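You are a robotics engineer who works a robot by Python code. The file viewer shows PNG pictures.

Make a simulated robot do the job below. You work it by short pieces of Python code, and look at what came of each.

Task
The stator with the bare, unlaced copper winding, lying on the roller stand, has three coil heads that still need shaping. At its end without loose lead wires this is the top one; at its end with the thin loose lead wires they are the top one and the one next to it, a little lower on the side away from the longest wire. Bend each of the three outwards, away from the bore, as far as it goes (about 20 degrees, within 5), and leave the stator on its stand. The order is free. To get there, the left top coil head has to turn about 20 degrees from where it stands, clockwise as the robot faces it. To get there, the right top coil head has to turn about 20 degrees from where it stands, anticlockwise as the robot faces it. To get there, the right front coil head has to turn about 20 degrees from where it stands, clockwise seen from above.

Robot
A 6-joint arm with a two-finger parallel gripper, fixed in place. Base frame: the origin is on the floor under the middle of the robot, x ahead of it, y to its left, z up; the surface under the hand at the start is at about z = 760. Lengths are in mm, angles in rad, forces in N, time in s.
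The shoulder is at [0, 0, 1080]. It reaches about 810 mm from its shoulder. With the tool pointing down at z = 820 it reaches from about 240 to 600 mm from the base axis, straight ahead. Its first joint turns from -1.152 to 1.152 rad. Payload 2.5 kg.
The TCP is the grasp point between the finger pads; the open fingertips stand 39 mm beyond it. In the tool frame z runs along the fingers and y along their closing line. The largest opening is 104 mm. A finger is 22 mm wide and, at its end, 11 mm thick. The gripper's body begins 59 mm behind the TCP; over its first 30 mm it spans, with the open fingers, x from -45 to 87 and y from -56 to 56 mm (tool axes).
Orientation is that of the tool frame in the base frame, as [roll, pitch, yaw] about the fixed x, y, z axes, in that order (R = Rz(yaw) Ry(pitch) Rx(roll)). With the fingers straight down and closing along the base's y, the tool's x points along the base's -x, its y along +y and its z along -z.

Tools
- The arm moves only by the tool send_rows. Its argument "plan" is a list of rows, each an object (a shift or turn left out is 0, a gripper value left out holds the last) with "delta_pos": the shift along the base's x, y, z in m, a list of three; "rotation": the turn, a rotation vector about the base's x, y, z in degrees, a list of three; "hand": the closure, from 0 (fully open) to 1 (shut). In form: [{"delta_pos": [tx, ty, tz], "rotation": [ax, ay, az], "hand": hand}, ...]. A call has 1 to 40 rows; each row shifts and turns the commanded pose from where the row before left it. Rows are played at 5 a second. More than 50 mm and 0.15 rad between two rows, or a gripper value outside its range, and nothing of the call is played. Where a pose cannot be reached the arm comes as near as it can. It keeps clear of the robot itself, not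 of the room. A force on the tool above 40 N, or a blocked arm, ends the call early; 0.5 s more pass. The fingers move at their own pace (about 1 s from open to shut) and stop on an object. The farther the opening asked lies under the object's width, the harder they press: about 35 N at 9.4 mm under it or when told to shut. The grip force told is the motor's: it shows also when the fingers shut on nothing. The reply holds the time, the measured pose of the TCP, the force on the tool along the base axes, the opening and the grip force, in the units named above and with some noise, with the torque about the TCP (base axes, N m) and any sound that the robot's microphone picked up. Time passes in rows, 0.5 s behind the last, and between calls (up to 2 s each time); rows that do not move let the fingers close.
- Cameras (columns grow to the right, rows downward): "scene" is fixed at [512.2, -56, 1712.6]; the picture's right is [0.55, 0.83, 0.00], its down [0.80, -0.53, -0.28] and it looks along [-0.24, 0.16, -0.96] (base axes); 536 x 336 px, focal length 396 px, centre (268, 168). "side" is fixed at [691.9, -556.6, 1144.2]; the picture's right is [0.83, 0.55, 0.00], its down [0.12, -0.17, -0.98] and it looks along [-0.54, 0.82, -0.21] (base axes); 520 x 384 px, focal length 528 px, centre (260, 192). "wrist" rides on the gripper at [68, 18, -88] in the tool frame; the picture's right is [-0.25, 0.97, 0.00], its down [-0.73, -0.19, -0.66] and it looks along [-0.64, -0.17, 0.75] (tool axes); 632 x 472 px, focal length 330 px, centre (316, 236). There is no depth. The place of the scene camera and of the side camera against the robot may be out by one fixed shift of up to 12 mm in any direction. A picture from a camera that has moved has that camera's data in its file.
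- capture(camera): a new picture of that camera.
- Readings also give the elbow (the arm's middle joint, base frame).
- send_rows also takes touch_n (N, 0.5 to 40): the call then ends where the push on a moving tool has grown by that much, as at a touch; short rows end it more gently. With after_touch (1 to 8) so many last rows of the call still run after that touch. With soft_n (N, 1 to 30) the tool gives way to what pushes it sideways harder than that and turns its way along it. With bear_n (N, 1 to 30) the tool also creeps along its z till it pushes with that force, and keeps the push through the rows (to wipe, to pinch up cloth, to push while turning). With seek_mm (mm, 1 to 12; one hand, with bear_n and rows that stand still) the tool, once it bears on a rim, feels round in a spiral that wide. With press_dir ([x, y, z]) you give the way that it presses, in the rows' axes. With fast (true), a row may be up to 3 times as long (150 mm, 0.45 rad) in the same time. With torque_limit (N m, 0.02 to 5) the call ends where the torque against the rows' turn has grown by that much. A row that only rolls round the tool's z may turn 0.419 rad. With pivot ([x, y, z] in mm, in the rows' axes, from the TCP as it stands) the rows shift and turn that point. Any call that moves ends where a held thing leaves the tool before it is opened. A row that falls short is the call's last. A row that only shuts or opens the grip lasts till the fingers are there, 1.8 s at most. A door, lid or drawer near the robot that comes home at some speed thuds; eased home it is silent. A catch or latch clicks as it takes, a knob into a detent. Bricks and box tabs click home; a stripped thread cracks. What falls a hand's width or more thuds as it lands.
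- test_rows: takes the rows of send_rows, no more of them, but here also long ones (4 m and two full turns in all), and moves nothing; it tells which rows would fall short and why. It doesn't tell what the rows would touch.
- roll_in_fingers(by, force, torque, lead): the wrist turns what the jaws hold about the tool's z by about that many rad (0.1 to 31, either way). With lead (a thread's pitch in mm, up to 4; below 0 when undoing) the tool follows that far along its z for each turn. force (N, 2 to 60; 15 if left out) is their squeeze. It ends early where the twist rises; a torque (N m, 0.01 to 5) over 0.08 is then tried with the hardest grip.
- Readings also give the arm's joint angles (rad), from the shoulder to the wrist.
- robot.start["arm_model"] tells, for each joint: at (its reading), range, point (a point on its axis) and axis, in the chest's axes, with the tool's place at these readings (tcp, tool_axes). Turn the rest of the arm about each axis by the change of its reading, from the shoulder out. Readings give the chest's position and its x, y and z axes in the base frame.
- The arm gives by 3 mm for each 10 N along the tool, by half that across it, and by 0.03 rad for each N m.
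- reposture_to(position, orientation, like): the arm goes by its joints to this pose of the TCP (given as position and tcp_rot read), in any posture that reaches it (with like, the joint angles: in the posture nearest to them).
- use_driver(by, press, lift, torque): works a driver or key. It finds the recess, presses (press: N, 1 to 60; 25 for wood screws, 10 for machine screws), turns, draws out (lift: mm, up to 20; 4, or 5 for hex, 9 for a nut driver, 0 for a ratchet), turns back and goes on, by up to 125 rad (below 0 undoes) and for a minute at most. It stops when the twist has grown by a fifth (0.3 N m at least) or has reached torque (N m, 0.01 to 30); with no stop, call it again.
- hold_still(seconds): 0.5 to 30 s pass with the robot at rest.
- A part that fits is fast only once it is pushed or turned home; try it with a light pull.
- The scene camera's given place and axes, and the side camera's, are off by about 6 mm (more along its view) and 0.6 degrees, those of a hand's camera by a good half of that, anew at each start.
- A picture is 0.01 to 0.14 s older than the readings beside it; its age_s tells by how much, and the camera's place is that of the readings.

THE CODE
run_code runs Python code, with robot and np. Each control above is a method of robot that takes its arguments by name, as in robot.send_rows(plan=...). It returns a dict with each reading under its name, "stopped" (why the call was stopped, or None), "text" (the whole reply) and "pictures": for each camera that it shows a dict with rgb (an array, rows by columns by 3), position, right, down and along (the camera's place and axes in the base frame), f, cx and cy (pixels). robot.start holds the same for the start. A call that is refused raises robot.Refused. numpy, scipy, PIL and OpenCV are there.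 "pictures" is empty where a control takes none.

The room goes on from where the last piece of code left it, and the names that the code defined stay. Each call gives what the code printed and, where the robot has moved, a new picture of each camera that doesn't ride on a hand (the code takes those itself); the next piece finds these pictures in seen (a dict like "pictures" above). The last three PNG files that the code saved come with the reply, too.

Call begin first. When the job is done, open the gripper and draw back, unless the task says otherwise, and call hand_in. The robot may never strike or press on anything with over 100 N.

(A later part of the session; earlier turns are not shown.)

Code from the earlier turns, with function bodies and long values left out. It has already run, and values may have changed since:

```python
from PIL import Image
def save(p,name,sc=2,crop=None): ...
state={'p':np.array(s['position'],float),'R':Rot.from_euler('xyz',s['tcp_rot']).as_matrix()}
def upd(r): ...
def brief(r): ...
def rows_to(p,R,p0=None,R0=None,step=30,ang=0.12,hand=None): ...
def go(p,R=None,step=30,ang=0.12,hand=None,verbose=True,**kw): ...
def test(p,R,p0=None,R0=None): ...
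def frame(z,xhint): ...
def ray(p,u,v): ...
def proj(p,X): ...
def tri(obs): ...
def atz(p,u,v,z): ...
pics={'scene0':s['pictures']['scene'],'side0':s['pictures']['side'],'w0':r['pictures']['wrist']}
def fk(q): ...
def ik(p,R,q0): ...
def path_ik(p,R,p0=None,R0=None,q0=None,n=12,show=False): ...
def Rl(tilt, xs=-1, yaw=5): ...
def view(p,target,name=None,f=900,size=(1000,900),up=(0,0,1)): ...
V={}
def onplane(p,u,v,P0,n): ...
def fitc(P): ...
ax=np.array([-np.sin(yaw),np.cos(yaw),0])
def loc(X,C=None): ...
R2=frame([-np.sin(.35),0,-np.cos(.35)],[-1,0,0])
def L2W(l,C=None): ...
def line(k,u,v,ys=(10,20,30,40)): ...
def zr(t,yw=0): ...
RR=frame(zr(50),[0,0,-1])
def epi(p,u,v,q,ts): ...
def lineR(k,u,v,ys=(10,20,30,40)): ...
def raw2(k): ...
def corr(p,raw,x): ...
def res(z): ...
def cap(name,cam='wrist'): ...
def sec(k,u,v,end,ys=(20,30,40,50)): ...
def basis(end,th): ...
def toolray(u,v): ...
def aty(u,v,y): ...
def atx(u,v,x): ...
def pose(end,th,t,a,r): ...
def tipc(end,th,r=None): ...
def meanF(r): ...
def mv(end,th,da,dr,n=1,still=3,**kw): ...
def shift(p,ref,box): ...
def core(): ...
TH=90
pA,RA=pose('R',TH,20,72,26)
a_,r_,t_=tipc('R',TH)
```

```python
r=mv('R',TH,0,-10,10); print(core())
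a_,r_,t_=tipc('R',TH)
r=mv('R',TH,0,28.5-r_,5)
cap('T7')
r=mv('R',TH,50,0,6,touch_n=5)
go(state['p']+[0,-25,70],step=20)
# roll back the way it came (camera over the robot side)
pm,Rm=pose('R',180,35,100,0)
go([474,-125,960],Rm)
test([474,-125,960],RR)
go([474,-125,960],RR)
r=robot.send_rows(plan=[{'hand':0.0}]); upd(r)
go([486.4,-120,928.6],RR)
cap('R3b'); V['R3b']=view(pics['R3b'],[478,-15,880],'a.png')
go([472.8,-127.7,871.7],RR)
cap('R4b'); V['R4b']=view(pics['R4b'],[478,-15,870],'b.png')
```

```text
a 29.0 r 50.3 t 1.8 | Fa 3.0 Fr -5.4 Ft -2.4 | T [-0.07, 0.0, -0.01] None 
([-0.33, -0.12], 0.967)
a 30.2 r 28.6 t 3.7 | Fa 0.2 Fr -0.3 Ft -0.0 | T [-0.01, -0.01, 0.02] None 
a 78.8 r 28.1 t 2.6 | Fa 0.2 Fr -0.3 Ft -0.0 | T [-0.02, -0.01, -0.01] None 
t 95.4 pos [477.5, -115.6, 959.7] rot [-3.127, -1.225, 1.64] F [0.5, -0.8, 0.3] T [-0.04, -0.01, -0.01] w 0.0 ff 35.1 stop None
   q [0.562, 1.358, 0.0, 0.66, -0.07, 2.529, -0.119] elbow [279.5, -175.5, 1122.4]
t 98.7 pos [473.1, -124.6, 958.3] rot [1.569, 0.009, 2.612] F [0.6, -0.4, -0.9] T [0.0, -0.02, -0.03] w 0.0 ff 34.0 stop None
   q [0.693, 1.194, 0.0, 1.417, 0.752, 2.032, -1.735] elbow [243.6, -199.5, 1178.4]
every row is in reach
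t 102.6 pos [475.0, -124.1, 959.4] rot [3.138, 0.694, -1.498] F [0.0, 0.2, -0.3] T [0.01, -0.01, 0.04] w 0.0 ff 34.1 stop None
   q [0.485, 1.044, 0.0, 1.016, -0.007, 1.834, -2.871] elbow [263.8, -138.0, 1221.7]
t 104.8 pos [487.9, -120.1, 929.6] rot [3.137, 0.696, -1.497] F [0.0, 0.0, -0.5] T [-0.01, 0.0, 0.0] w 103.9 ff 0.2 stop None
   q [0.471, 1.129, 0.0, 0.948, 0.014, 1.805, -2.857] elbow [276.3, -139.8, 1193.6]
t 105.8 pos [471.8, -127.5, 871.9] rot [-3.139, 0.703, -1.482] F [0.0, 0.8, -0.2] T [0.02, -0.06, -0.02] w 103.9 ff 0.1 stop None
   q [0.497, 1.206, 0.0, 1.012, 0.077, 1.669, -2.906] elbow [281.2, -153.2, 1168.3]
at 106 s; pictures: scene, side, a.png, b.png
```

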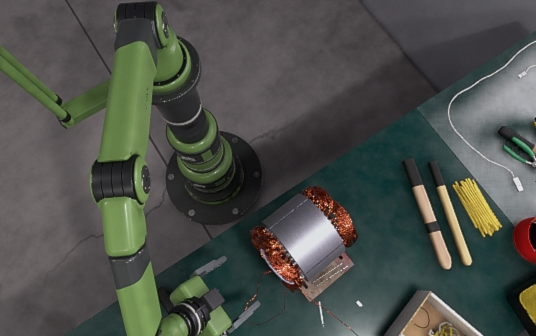

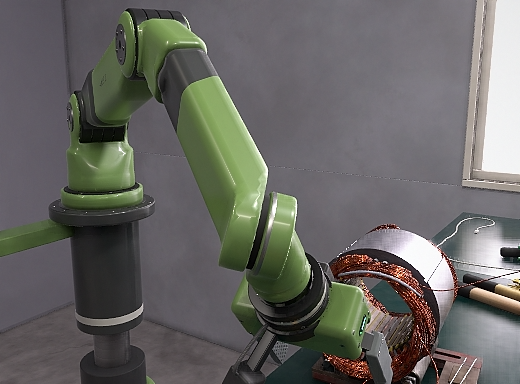

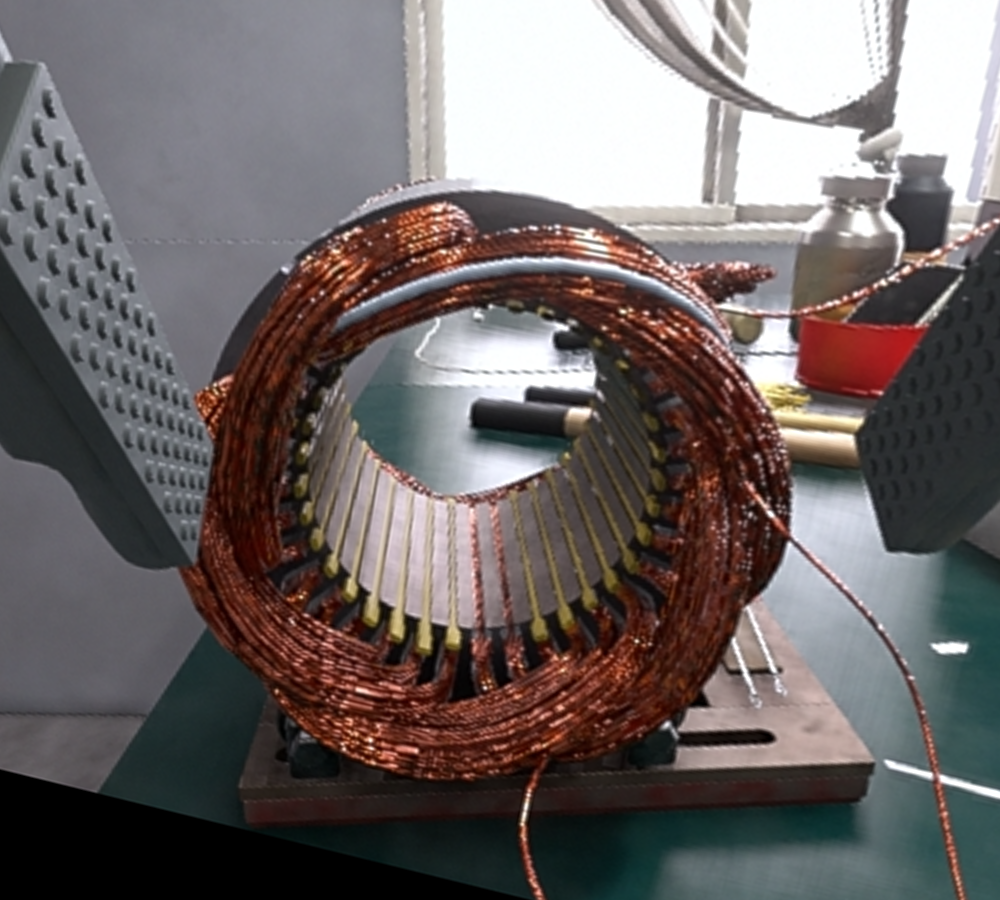

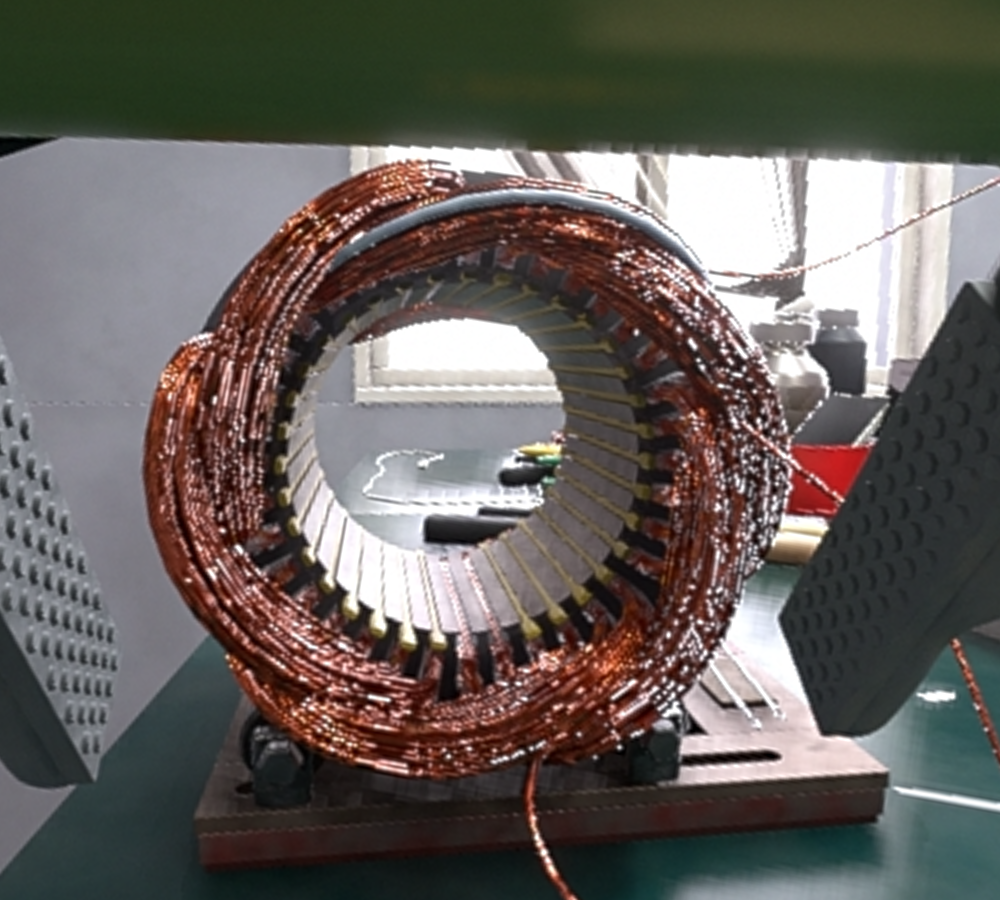

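```python
for t in [('R4',500,266),('R3',490,348),('R4b',505,197),('R3b',515,265),('R4b',500,247),('R4b',283,378),('R4b',266,450),('R4b',305,310)]: sec(*t,'R',ys=(30,40,45,50,55))
def turn(b,a,h):
    b=np.array(b)-h;a=np.array(a)-h; return np.degrees(np.arctan2(a[1],a[0])-np.arctan2(b[1],b[0])),np.linalg.norm(b),np.linalg.norm(a)
go([480,-125,1030],RR)
go([475,-40,1030],R2)
cap('R5b'); V['R5b']=view(pics['R5b'],[478,-15,900],'a.png',up=(1,0,0))
```

```text
R4 (500, 266) a30:(8.2,50.3 r51.0 th81) a40:(6.7,49.4 r49.8 th82) a45:(5.9,48.9 r49.3 th83) a50:(5.2,48.5 r48.7 th84) a55:(4.4,48.0 r48.2 th85)
R3 (490, 348) a30:(6.3,43.5 r44.0 th82) a40:(5.5,45.6 r46.0 th83) a45:(5.1,46.7 r47.0 th84) a50:(4.7,47.7 r48.0 th84) a55:(4.3,48.8 r49.0 th85)
R4b (505, 197) a30:(5.7,65.7 r65.9 th85) a40:(4.3,64.0 r64.2 th86) a45:(3.6,63.2 r63.3 th87) a50:(2.8,62.4 r62.4 th87) a55:(2.1,61.5 r61.6 th88)
R3b (515, 265) a30:(8.3,61.7 r62.3 th82) a40:(7.5,63.0 r63.5 th83) a45:(7.1,63.7 r64.0 th84) a50:(6.7,64.3 r64.6 th84) a55:(6.3,64.9 r65.2 th84)
R4b (500, 247) a30:(4.5,54.2 r54.4 th85) a40:(3.1,53.1 r53.2 th87) a45:(2.5,52.5 r52.6 th87) a50:(1.8,51.9 r52.0 th88) a55:(1.1,51.4 r51.4 th89)
R4b (283, 378) a30:(-46.1,23.7 r51.8 th153) a40:(-45.1,24.0 r51.1 th152) a45:(-44.6,24.2 r50.7 th152) a50:(-44.1,24.3 r50.4 th151) a55:(-43.6,24.5 r50.0 th151)
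R4b (266, 450) a30:(-50.4,7.0 r50.9 th172) a40:(-49.2,8.1 r49.9 th171) a45:(-48.6,8.7 r49.4 th170) a50:(-48.0,9.2 r48.9 th169) a55:(-47.4,9.7 r48.4 th168)
R4b (305, 310) a30:(-40.7,39.3 r56.6 th136) a40:(-40.0,38.9 r55.8 th136) a45:(-39.6,38.6 r55.4 th136) a50:(-39.3,38.4 r54.9 th136) a55:(-38.9,38.2 r54.5 th136)
t 107.3 pos [480.0, -126.5, 1031.7] rot [-3.137, 0.696, -1.483] F [-0.5, 0.0, -0.8] T [-0.02, 0.03, 0.01] w 103.9 ff 0.0 stop None
   q [0.487, 0.979, 0.0, 0.876, -0.129, 2.08, -2.899] elbow [256.3, -136.2, 1238.0]
t 111.0 pos [476.6, -39.3, 1027.2] rot [3.142, -0.348, 3.141] F [-0.2, 0.0, 0.3] T [-0.01, -0.01, 0.0] w 103.9 ff 0.0 stop None
   q [0.072, 0.923, 0.0, 0.874, -0.737, 2.089, -0.782] elbow [281.3, -20.8, 1255.2]
at 111 s; pictures: scene, side, a.png
```

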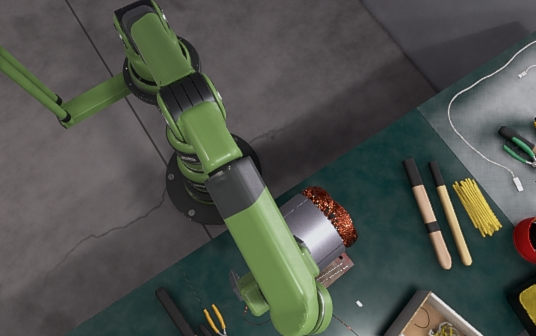

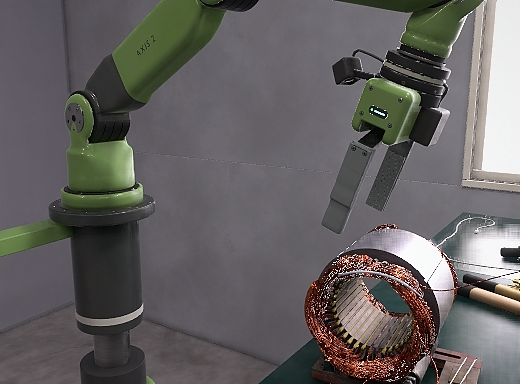

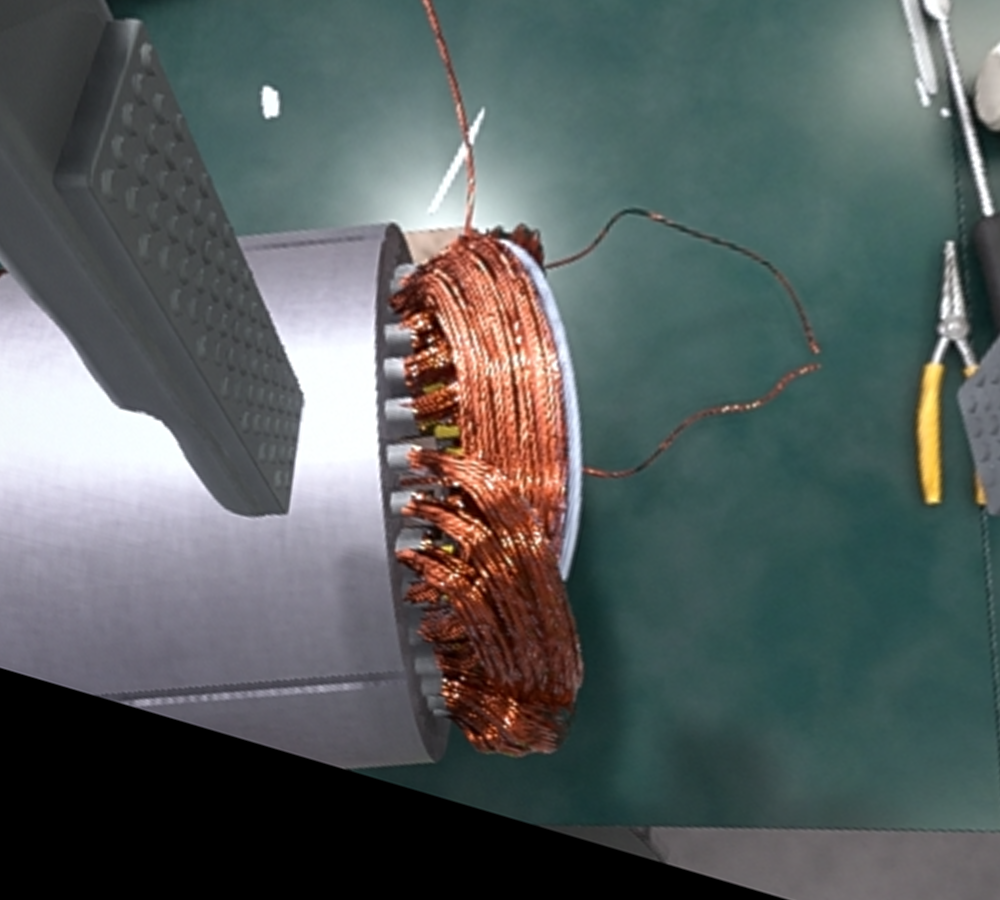

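```python
go([455,190,1030],R2)
r=robot.send_rows(plan=[{'hand':1.0}]); upd(r)
TH=92
p1,R1=pose('L',TH,40,75,110)
q,e=path_ik(p1,R1); print(p1,np.round(q,2),e)
p2,R2_=pose('L',TH,25,62,24)
q,e=path_ik(p2,R2_,p1,R1,q,show=True); print(p2)
p3,R3_=pose('L',TH,22,28,26)
q,e=path_ik(p3,R3_,p2,R2_,q); print(np.round(q,2),e)
test(p1,R1)
```

```text
t 113.1 pos [452.4, 188.7, 1031.0] rot [-3.138, -0.349, 3.14] F [-0.7, -0.5, -0.1] T [-0.06, 0.02, 0.01] w 103.9 ff 0.0 stop None
   q [-0.347, 0.96, 0.0, 0.785, -0.625, 2.14, -0.393] elbow [267.7, 97.3, 1244.7]
[450.98526399 202.63097046 977.69596204] [-0.7   1.11  0.    0.9  -1.4   2.07 -1.52] 0.012669901185896655
[-0.7   1.14  0.    0.89 -1.42  2.08 -1.51] 0.0
[-0.7   1.16  0.    0.88 -1.44  2.09 -1.51] 0.0
[-0.7   1.19  0.    0.87 -1.46  2.1  -1.51] 0.0
[-0.7   1.21  0.    0.85 -1.48  2.11 -1.51] 0.0
[-0.71  1.24  0.    0.84 -1.5   2.12 -1.51] 0.0
[-0.71  1.27  0.    0.82 -1.52  2.14 -1.51] 0.0
[-0.71  1.3   0.    0.8  -1.54  2.16 -1.52] 0.0
[-0.71  1.33  0.    0.77 -1.57  2.17 -1.53] 0.0
[-0.71  1.36  0.    0.74 -1.6   2.2  -1.54] 0.0
[-0.71  1.39  0.    0.71 -1.62  2.22 -1.55] 0.0
[-0.71  1.43  0.    0.68 -1.66  2.25 -1.57] 0.0
[-0.71  1.47  0.    0.64 -1.69  2.28 -1.6 ] 0.0
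[455.22289037 190.10909807 886.13574233]
[-0.67  1.4   0.    0.82 -1.67  2.17 -1.46] 1.3321549262122217e-09
would fall short: row 5 (row 5: joint 5 at its end (1 is at the shoulder); short by 3.0 mm and 0.07 rad; another posture of the arm reaches the last pose)
at 114 s; pictures: scene, side
```

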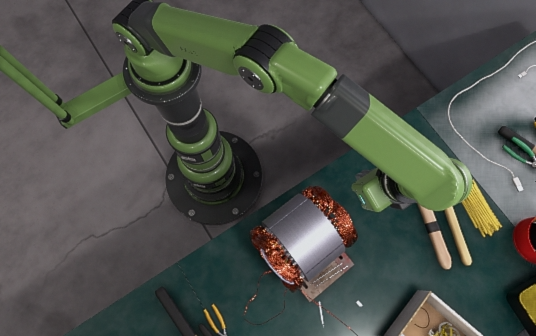

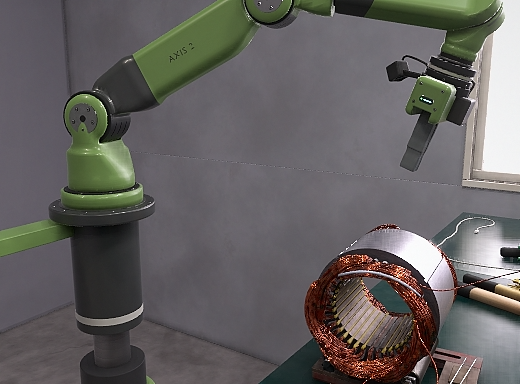

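```python
def sgo(p,R,**kw):
    t=test(p,R)
    if 'every row is in reach' not in t['text']: raise RuntimeError('not in reach')
    return go(p,R,**kw)
sgo([435,200,1010],Rl(60))
sgo(p1,R1)
sgo(p2,R2_,step=15,touch_n=6)
print(tipc('L',TH))
save(cap('U0'),'a.png',2)
```

```text
every row is in reach
t 115.8 pos [435.6, 201.4, 1010.8] rot [-2.619, 0.0, -3.056] F [0.4, 0.6, 0.4] T [-0.01, 0.02, -0.03] w 0.0 ff 33.8 stop None
   q [-0.621, 0.853, 0.0, 1.14, -0.981, 1.737, 0.126] elbow [216.6, 156.1, 1273.2]
every row is in reach
t 119.0 pos [452.6, 203.0, 975.0] rot [-3.086, -0.875, -1.53] F [1.3, 0.8, 0.3] T [-0.01, 0.01, -0.02] w 0.0 ff 33.7 stop None
   q [-0.696, 1.122, 0.0, 0.887, -1.403, 2.073, -1.52] elbow [238.7, 197.0, 1199.4]
every row is in reach
t 123.1 pos [456.5, 190.0, 886.2] rot [-3.069, -1.129, -1.554] F [0.4, -0.4, -0.5] T [0.0, -0.01, -0.02] w 0.0 ff 33.9 stop None
   q [-0.714, 1.464, 0.0, 0.635, -1.689, 2.276, -1.604] elbow [249.3, 222.0, 1087.6]
(np.float64(61.7772494686766), np.float64(23.924562998081413), np.float64(1.28211709015638))
at 123 s; pictures: scene, side, a.png
```

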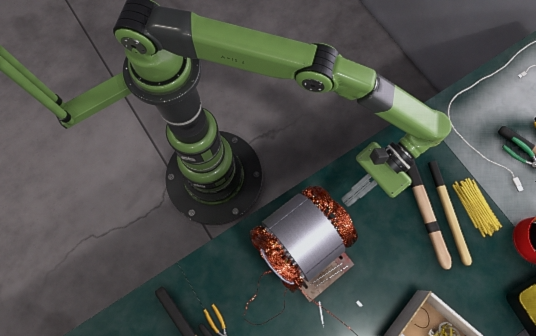

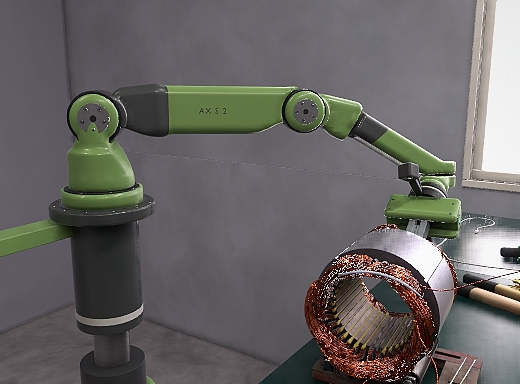

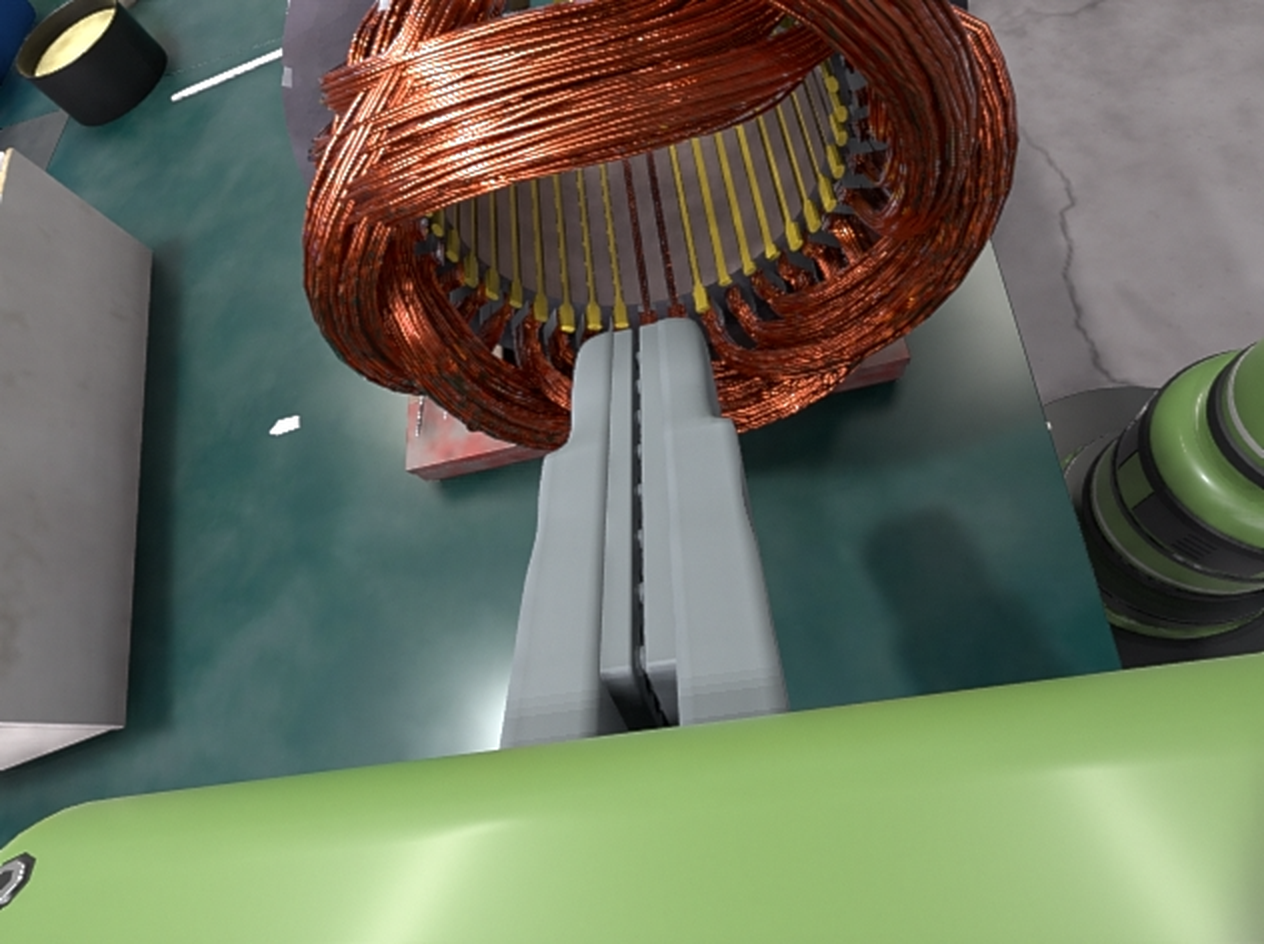

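```python
p3,R3_=pose('L',TH,20,26,27)
sgo(p3,R3_,step=4,ang=0.02,touch_n=4)
print(tipc('L',TH))
cap('U3')
def core():
    p=cap('s','side'); return shift(p,ref_side,(425,240,462,290))
ref_side=cap('sideU','side')
r=mv('L',TH,0,16,16,touch_n=3)
cap('U4'); print(core())
for i in range(9):
    r=mv('L',TH,0,1.5,1); c=core(); print('      core',c)
    if r['stopped'] or abs(state['Fr'])>24 or c is None or np.hypot(*c[0])>1.3: break
save(cap('U5'),'a.png',2)
```

```text
every row is in reach
t 125.5 pos [456.9, 154.7, 888.1] rot [-3.045, -1.219, -1.583] F [0.1, -0.4, 0.5] T [0.0, -0.04, 0.02] w 0.0 ff 34.4 stop None
   q [-0.675, 1.421, 0.0, 0.808, -1.716, 2.215, -1.491] elbow [257.7, 205.0, 1102.1]
(np.float64(26.83722431879527), np.float64(27.84103905253156), np.float64(-1.2284418721091142))
a 28.1 r 37.5 t -1.6 | Fa -0.7 Fr -1.1 Ft 0.1 | T [0.02, 0.0, 0.02] stopped in row 12: the force on the tool changed by as much as was asked; the commanded pose now lies on the row's line, as far along as the tool got 
([0.05, -0.01], 0.968)
a 28.0 r 39.3 t -0.9 | Fa 0.3 Fr -6.1 Ft -0.2 | T [0.09, -0.03, 0.0] None 
      core ([-0.03, -0.12], 0.968)
a 28.1 r 39.5 t -0.9 | Fa 3.3 Fr -10.1 Ft 2.7 | T [0.13, -0.02, 0.03] None 
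      core ([-0.03, -0.2], 0.966)
a 28.1 r 39.6 t -0.8 | Fa 4.0 Fr -15.5 Ft 4.3 | T [0.15, -0.03, 0.04] None 
      core ([0.03, -0.13], 0.966)
a 28.2 r 37.9 t -0.3 | Fa 4.6 Fr -18.2 Ft 5.1 | T [0.17, -0.03, 0.01] None 
      core ([-0.1, -0.27], 0.959)
a 28.4 r 38.1 t -0.2 | Fa 1.2 Fr -18.1 Ft 4.7 | T [0.2, -0.03, 0.03] None 
      core ([-0.15, -0.23], 0.957)
a 29.1 r 41.9 t -0.4 | Fa 4.2 Fr -18.2 Ft 5.4 | T [0.16, -0.01, 0.04] None 
      core ([-0.08, -0.18], 0.956)
a 27.4 r 43.4 t -0.2 | Fa 4.3 Fr -18.1 Ft 5.2 | T [0.21, 0.0, 0.0] None 
      core ([-0.06, 0.08], 0.965)
a 27.1 r 43.2 t -1.0 | Fa 4.0 Fr -17.8 Ft 4.7 | T [0.22, -0.01, 0.02] None 
      core ([-0.17, 0.1], 0.949)
a 27.3 r 46.3 t -0.6 | Fa 2.2 Fr -18.3 Ft 5.2 | T [0.2, -0.04, 0.06] None 
      core ([-0.33, -0.46], 0.921)
at 137 s; pictures: scene, side, a.png
```

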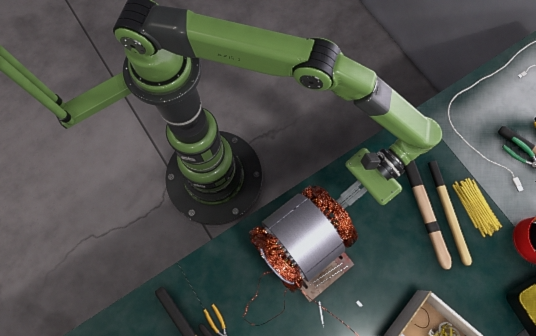

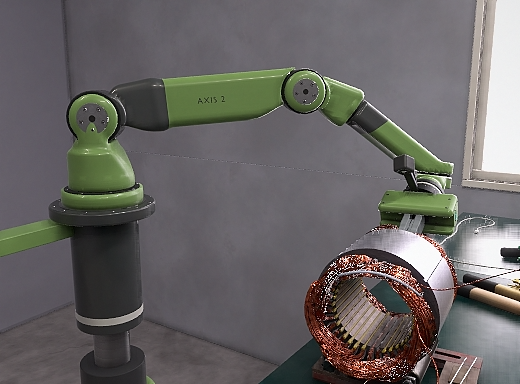

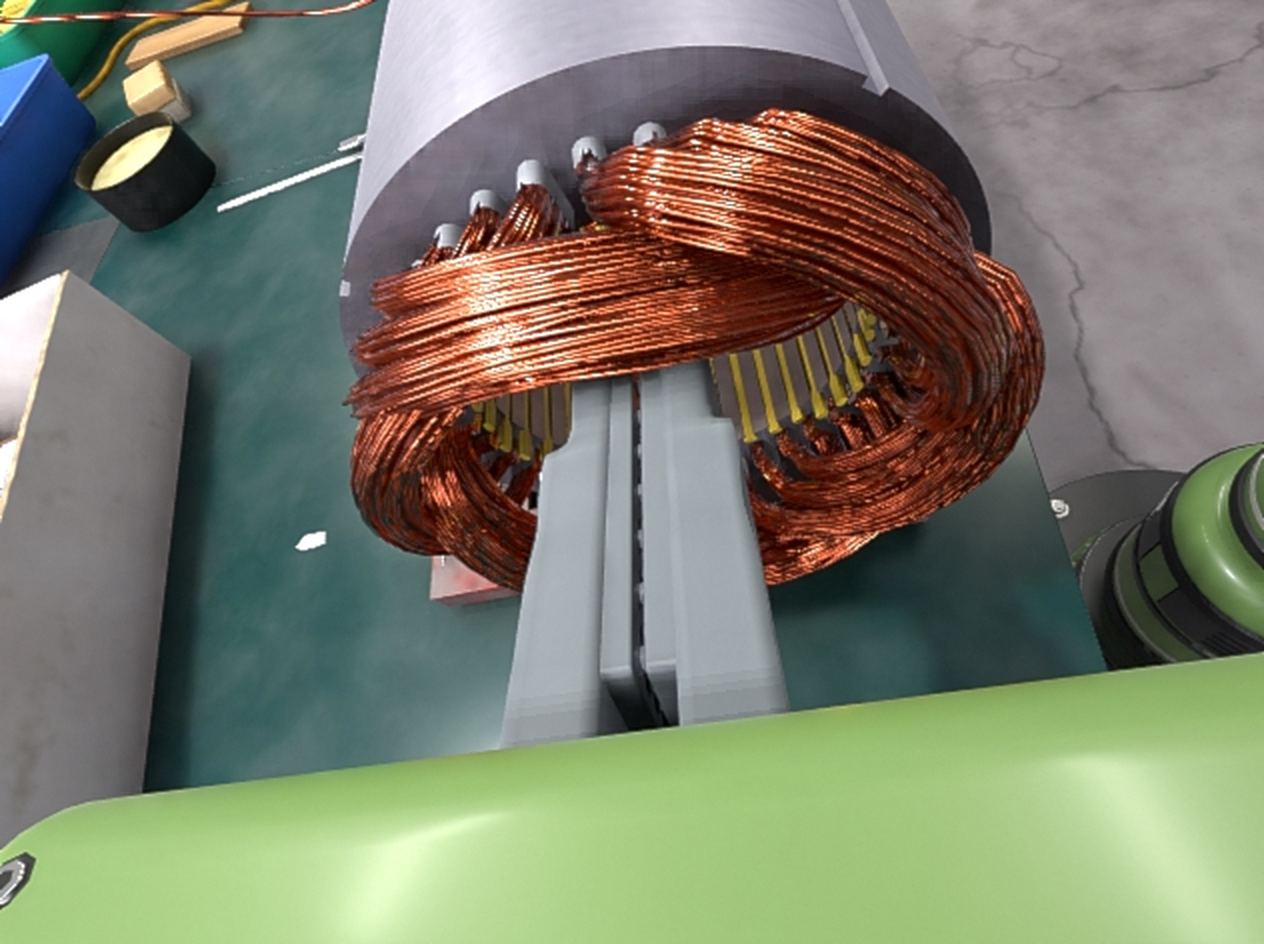

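```python
def core():
    p=cap('s','side'); return shift(p,ref_side,(415,255,455,310))
for i in range(12):
    r=mv('L',TH,0,1.2,1); c=core(); print('      core',c); cap('U6_%d'%i)
    if r['stopped'] or abs(state['Fr'])>25 or c is None or np.hypot(*c[0])>1.2: break
save(cap('U6'),'a.png',2)
save(pics['s'],'b.png',4,(270,200,520,384))
```

```text
a 26.8 r 48.6 t -0.3 | Fa 2.0 Fr -18.2 Ft 6.1 | T [0.2, -0.02, 0.03] None 
      core ([-0.17, -0.24], 0.948)
a 27.1 r 49.3 t -0.0 | Fa 1.7 Fr -18.3 Ft 7.1 | T [0.22, -0.03, 0.11] None 
      core ([-0.52, -0.81], 0.982)
a 27.0 r 50.1 t -2.8 | Fa 0.7 Fr -18.2 Ft 5.5 | T [0.26, -0.09, 0.06] None 
      core ([-0.07, -0.08], 0.938)
a 26.9 r 50.2 t -2.9 | Fa -1.3 Fr -19.2 Ft 2.5 | T [0.27, -0.08, 0.03] None 
      core ([-0.22, -0.19], 0.935)
a 26.9 r 50.4 t -2.4 | Fa 0.1 Fr -28.2 Ft 0.3 | T [0.41, -0.13, 0.01] None 
      core ([-0.43, -0.71], 0.938)
at 141 s; pictures: scene, side, a.png, b.png
```

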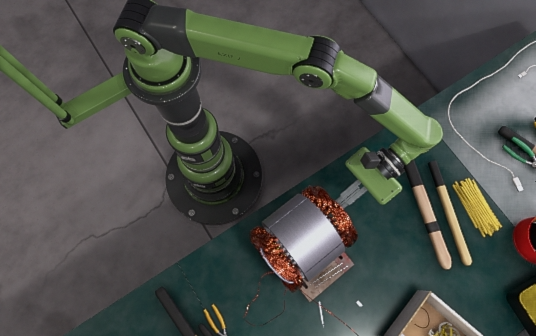

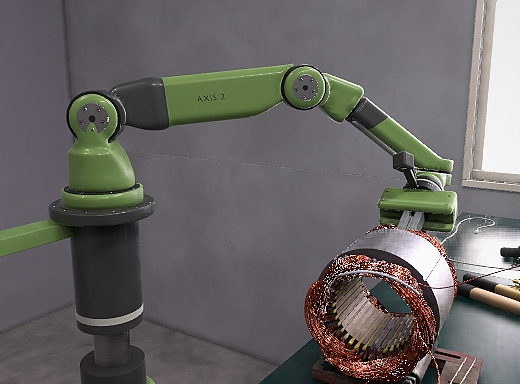

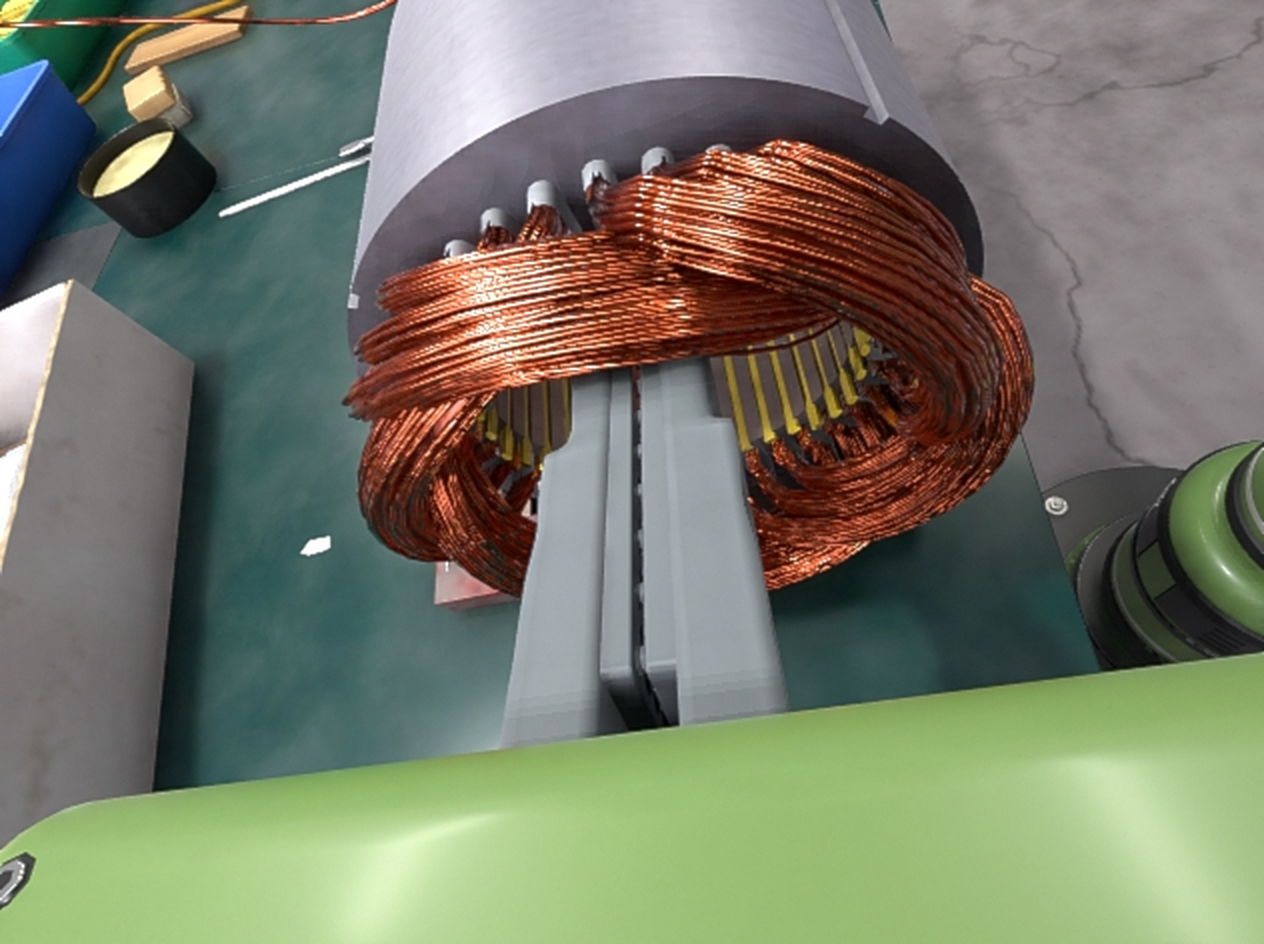

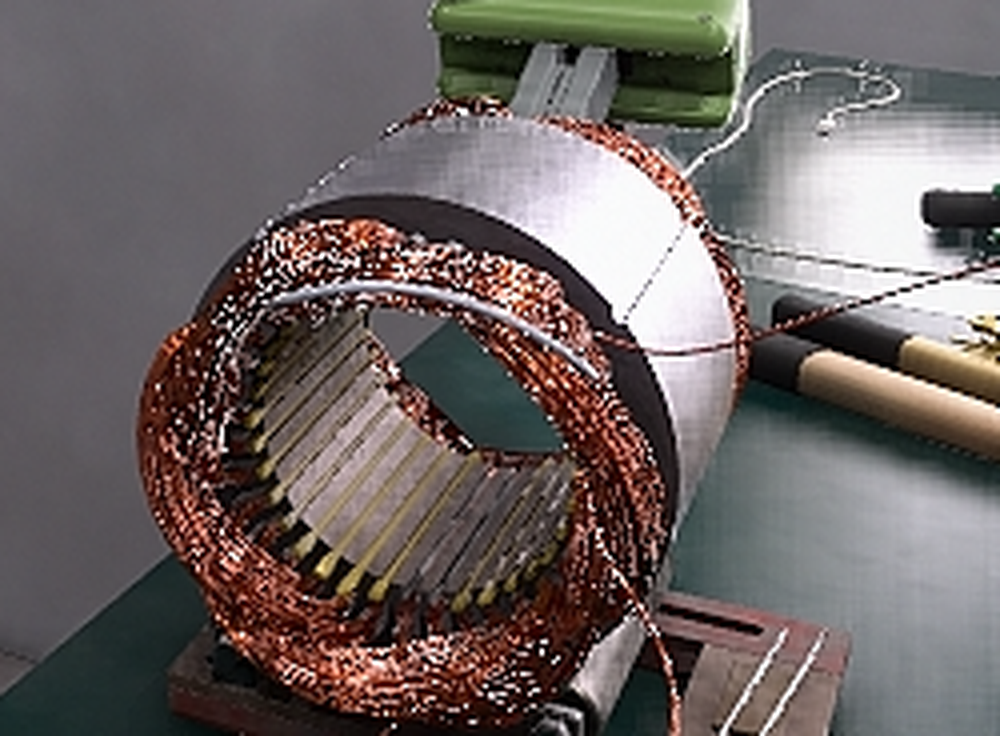

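```python
r=mv('L',TH,0,-10,10); print(core())
a_,r_,t_=tipc('L',TH)
r=mv('L',TH,0,28-r_,5)
cap('U7')
sgo(p2,R2_,step=8,ang=0.03,touch_n=5)
pp,RRp=pose('L',TH,40,85,40)
sgo(pp,RRp,step=15)
sgo(p1+[0,10,0],R1)
sgo([450,220,990],Rl(50))
RL=frame(Rl(50)[:,2],[0,0,-1])
sgo([455,235,990],RL)
r=robot.send_rows(plan=[{'hand':0.0}]); upd(r)
sgo([464,234.1,932.2],RL)
cap('L3b'); V['L3b']=view(pics['L3b'],[466,127,880],'a.png')
sgo([462,233.1,865.3],RL)
cap('L4b'); V['L4b']=view(pics['L4b'],[466,127,870],'b.png')
```

```text
a 27.2 r 47.3 t -1.9 | Fa -0.0 Fr 0.0 Ft -0.1 | T [0.0, -0.02, -0.01] None 
([0.02, 0.04], 0.966)
a 27.8 r 27.6 t -2.7 | Fa 0.3 Fr 0.3 Ft -0.3 | T [0.05, -0.01, 0.0] None 
every row is in reach
t 147.4 pos [455.4, 188.5, 888.1] rot [-3.059, -1.133, -1.566] F [0.4, -0.4, 0.1] T [-0.03, -0.01, -0.03] w 0.0 ff 34.2 stop None
   q [-0.71, 1.468, 0.0, 0.634, -1.696, 2.283, -1.604] elbow [252.7, 216.7, 1085.0]
every row is in reach
t 148.5 pos [454.9, 212.1, 904.0] rot [-3.079, -0.873, -1.541] F [-0.6, 0.5, 0.2] T [-0.04, -0.02, -0.01] w 0.0 ff 33.8 stop None
   q [-0.705, 1.286, 0.0, 0.794, -1.353, 1.998, -1.419] elbow [245.6, 208.2, 1144.5]
every row is in reach
t 149.6 pos [451.9, 215.1, 980.5] rot [-3.085, -0.874, -1.525] F [-0.5, 0.2, 0.3] T [0.04, 0.0, -0.01] w 0.0 ff 34.1 stop None
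   q [-0.714, 1.145, 0.0, 0.819, -1.438, 2.138, -1.58] elbow [236.2, 205.3, 1192.0]
every row is in reach
t 152.7 pos [449.1, 220.0, 989.1] rot [-2.449, -0.002, -3.055] F [-0.5, 0.7, 0.1] T [-0.01, 0.0, -0.02] w 0.0 ff 33.8 stop None
   q [-0.679, 1.049, 0.0, 0.89, -1.216, 1.991, 0.024] elbow [234.1, 188.1, 1219.8]
every row is in reach
t 156.1 pos [453.9, 235.2, 990.4] rot [-3.136, 0.7, 1.66] F [-0.7, -0.4, 0.8] T [-0.01, 0.0, -0.02] w 0.0 ff 34.2 stop None
   q [-0.693, 1.122, 0.0, 0.73, -1.293, 2.122, 1.487] elbow [236.8, 197.9, 1197.1]
every row is in reach
t 158.0 pos [462.4, 234.6, 934.0] rot [-3.138, 0.701, 1.659] F [-0.3, 0.0, -1.0] T [0.03, 0.0, -0.01] w 103.8 ff 0.0 stop None
   q [-0.682, 1.236, 0.0, 0.698, -1.232, 2.012, 1.583] elbow [249.0, 203.2, 1162.5]
every row is in reach
t 159.2 pos [461.5, 231.8, 863.4] rot [3.138, 0.696, 1.654] F [-0.2, 0.1, 0.4] T [0.0, 0.01, -0.03] w 103.8 ff 0.0 stop None
   q [-0.681, 1.353, 0.0, 0.703, -1.148, 1.854, 1.733] elbow [253.4, 206.4, 1127.7]
at 159 s; pictures: scene, side, a.png, b.png
```

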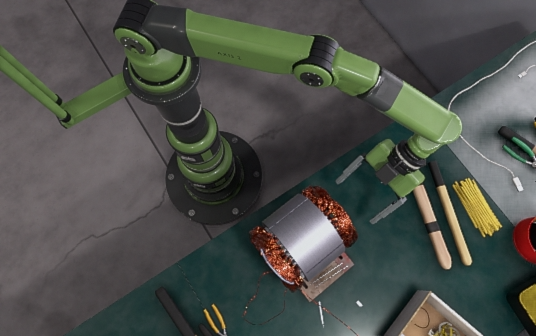

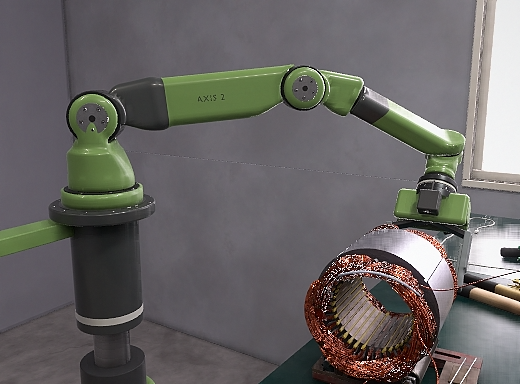

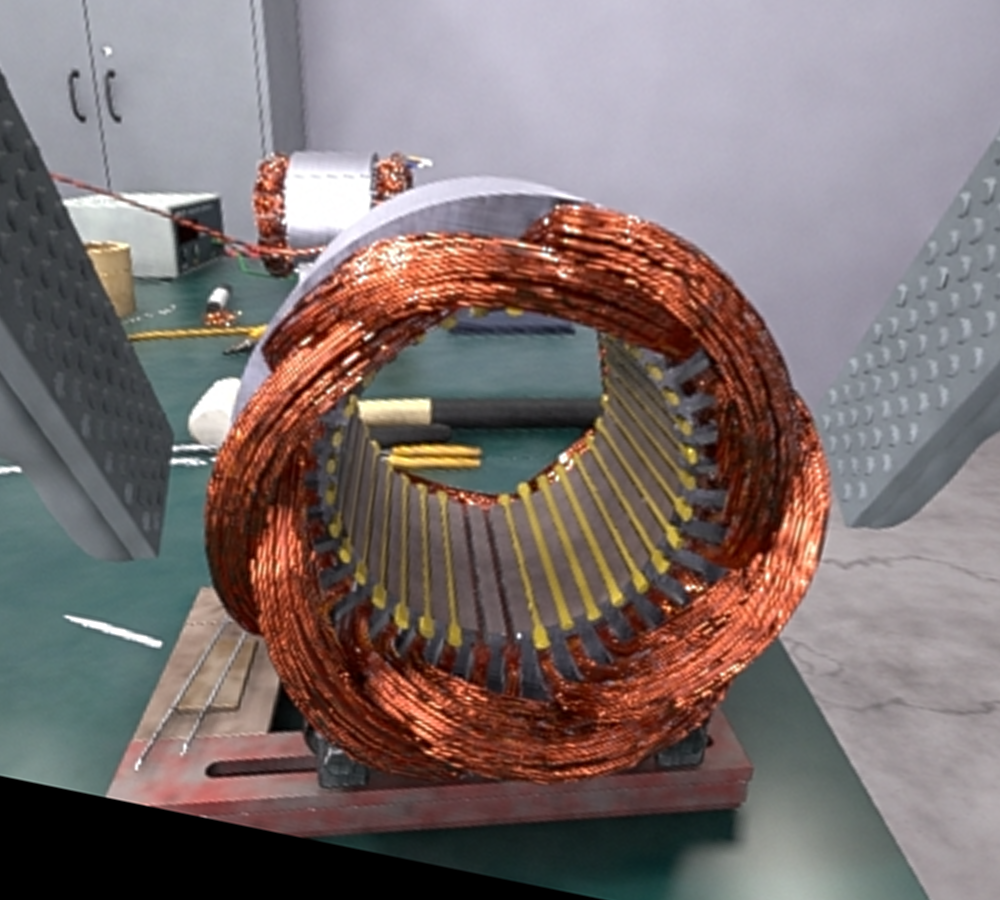

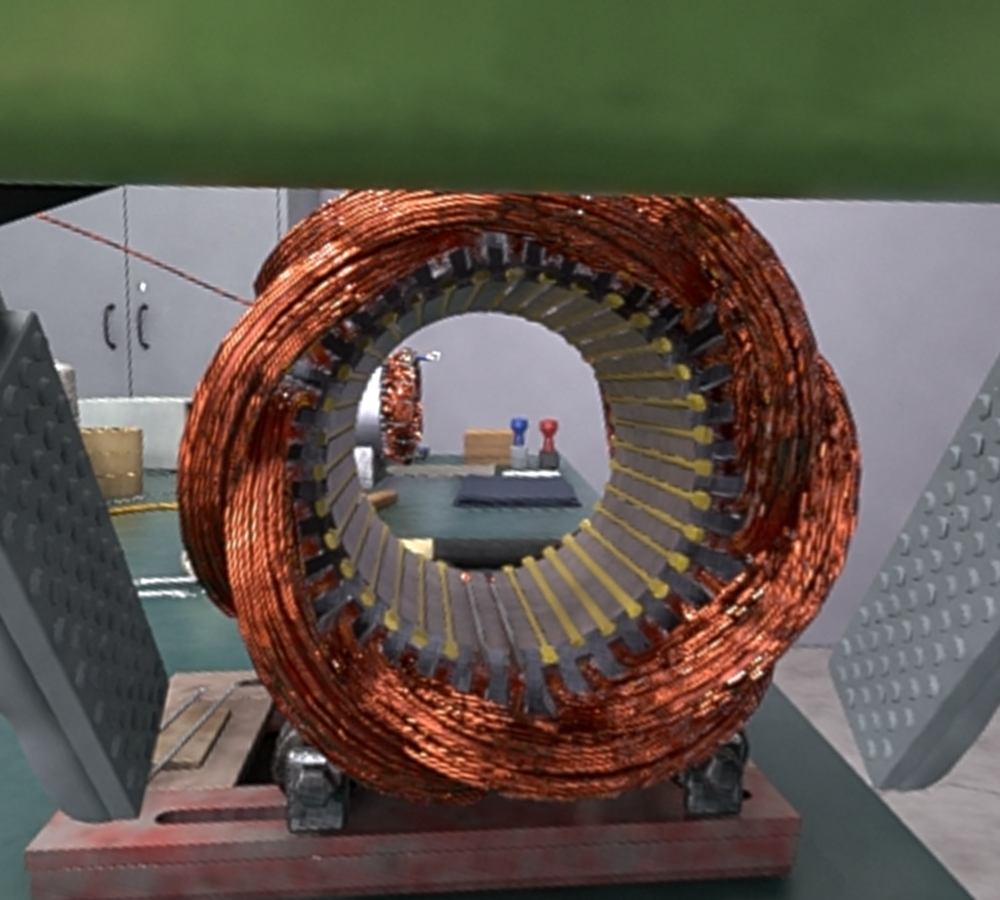

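```python
for k in ['F2','F7','U3','U7','T3','T7']: V[k]=raw2(k)
for t in [('L3',500,365),('L3b',500,307),('L4',495,285),('L4b',497,232)]: sec(*t,'L',ys=(30,35,40,45))
for t in [('F2',640,326),('F7',640,254)]: sec(*t,'R',ys=(35,40,45,50))
def ang(k0,uv0,k1,uv1,end,th,a0,h):
    F,eo,er=basis(end,th); X=onplane(V[k0],*uv0,F+eo*a0,ax)-F; b=np.array([X@eo,X@er])-h
    best=None
    for d in np.arange(0,35,.1):
        c,s_=np.cos(np.radians(d)),np.sin(np.radians(d)); n=h+np.array([c*b[0]-s_*b[1],s_*b[0]+c*b[1]])
        Y=onplane(V[k1],*uv1,F+eo*n[0],ax)-F; e=abs(Y@er-n[1])
        if best is None or e<best[0]: best=(e,round(float(d),1))
    return best[1]
for h in ([0,50],[4,47],[4,55]):
    h=np.array(h,float)
    print(h,'left top',ang('L3',(500,365),'L3b',(500,307),'L',90,40,h),'right top',ang('R4',(500,266),'R4b',(505,197),'R',90,50,h),'right front',ang('F2',(640,326),'F7',(640,254),'R',152,45,h))
sgo([455,238,1000],RL)
sgo([400,240,1100],frame([0,0,-1],[-1,1,0]))
sgo([377,240,1142],frame([0,0,-1],[-1,0,0]))
r=robot.hold_still(seconds=3); brief(r)
a=cap('scE','scene'); b=cap('sdE','side')
def pair(p,q,box,sc,name):
    A=Image.fromarray(p['rgb']).crop(box);B=Image.fromarray(q['rgb']).crop(box)
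    im=Image.new('RGB',(A.width*2,A.height)); im.paste(A,(0,0)); im.paste(B,(A.width,0)); im.resize((int(im.width*sc),int(im.height*sc)),Image.LANCZOS).save(name)
pair(pics['scene0'],a,(140,130,536,336),2,'a.png'); pair(pics['side0'],b,(290,210,490,384),4,'b.png')
```

```text
L3 (500, 365) a30:(5.9,40.6 r41.0 th82) a35:(6.5,41.8 r42.3 th81) a40:(7.0,43.0 r43.6 th81) a45:(7.5,44.3 r44.9 th80)
L3b (500, 307) a30:(5.8,54.0 r54.3 th84) a35:(6.3,54.9 r55.3 th83) a40:(6.8,55.8 r56.2 th83) a45:(7.3,56.8 r57.2 th83)
L4 (495, 285) a30:(7.1,44.0 r44.6 th81) a35:(7.6,43.5 r44.2 th80) a40:(8.0,43.0 r43.8 th79) a45:(8.5,42.6 r43.4 th79)
L4b (497, 232) a30:(6.4,54.8 r55.2 th83) a35:(6.8,54.0 r54.5 th83) a40:(7.3,53.2 r53.7 th82) a45:(7.7,52.4 r53.0 th82)
F2 (640, 326) a35:(-29.3,14.5 r32.7 th154) a40:(-34.1,17.4 r38.3 th153) a45:(-38.9,20.2 r43.9 th153) a50:(-43.7,23.1 r49.5 th152)
F7 (640, 254) a35:(-42.3,23.0 r48.1 th151) a40:(-46.3,25.3 r52.7 th151) a45:(-50.2,27.5 r57.3 th151) a50:(-54.2,29.8 r61.9 th151)
[ 0. 50.] left top 18.2 right top 16.4 right front 16.8
[ 4. 47.] left top 20.1 right top 18.3 right front 17.6
[ 4. 55.] left top 20.2 right top 17.2 right front 20.0
every row is in reach
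t 160.6 pos [457.6, 239.3, 999.6] rot [-3.138, 0.697, 1.671] F [-0.5, 0.9, -0.6] T [-0.04, 0.05, 0.0] w 103.8 ff 0.0 stop None
   q [-0.698, 1.14, 0.0, 0.654, -1.339, 2.19, 1.41] elbow [238.2, 201.2, 1193.4]
every row is in reach
t 162.7 pos [400.4, 238.2, 1101.9] rot [3.14, 0.002, 2.353] F [0.2, -0.8, 0.0] T [-0.01, 0.0, 0.02] w 103.8 ff 0.1 stop None
   q [-0.539, 0.552, 0.0, 1.257, -0.471, 1.588, 0.859] elbow [164.8, 99.9, 1347.1]
every row is in reach
t 164.6 pos [373.9, 241.2, 1141.7] rot [-3.14, 0.005, -3.14] F [-1.2, -0.1, 0.7] T [0.05, 0.04, -0.02] w 103.8 ff 0.1 stop None
   q [-0.574, 0.471, 0.0, 1.244, -0.525, 1.712, 0.051] elbow [146.0, 95.6, 1360.3]
t 167.6 pos [374.2, 241.4, 1141.4] rot [-3.139, 0.001, 3.14] F [0.6, -0.2, 0.3] T [0.01, -0.03, -0.02] w 103.8 ff 0.1 stop None
   q [-0.574, 0.471, 0.0, 1.243, -0.525, 1.712, 0.052] elbow [148.1, 94.8, 1360.3]
at 168 s; pictures: scene, side, a.png, b.png
```

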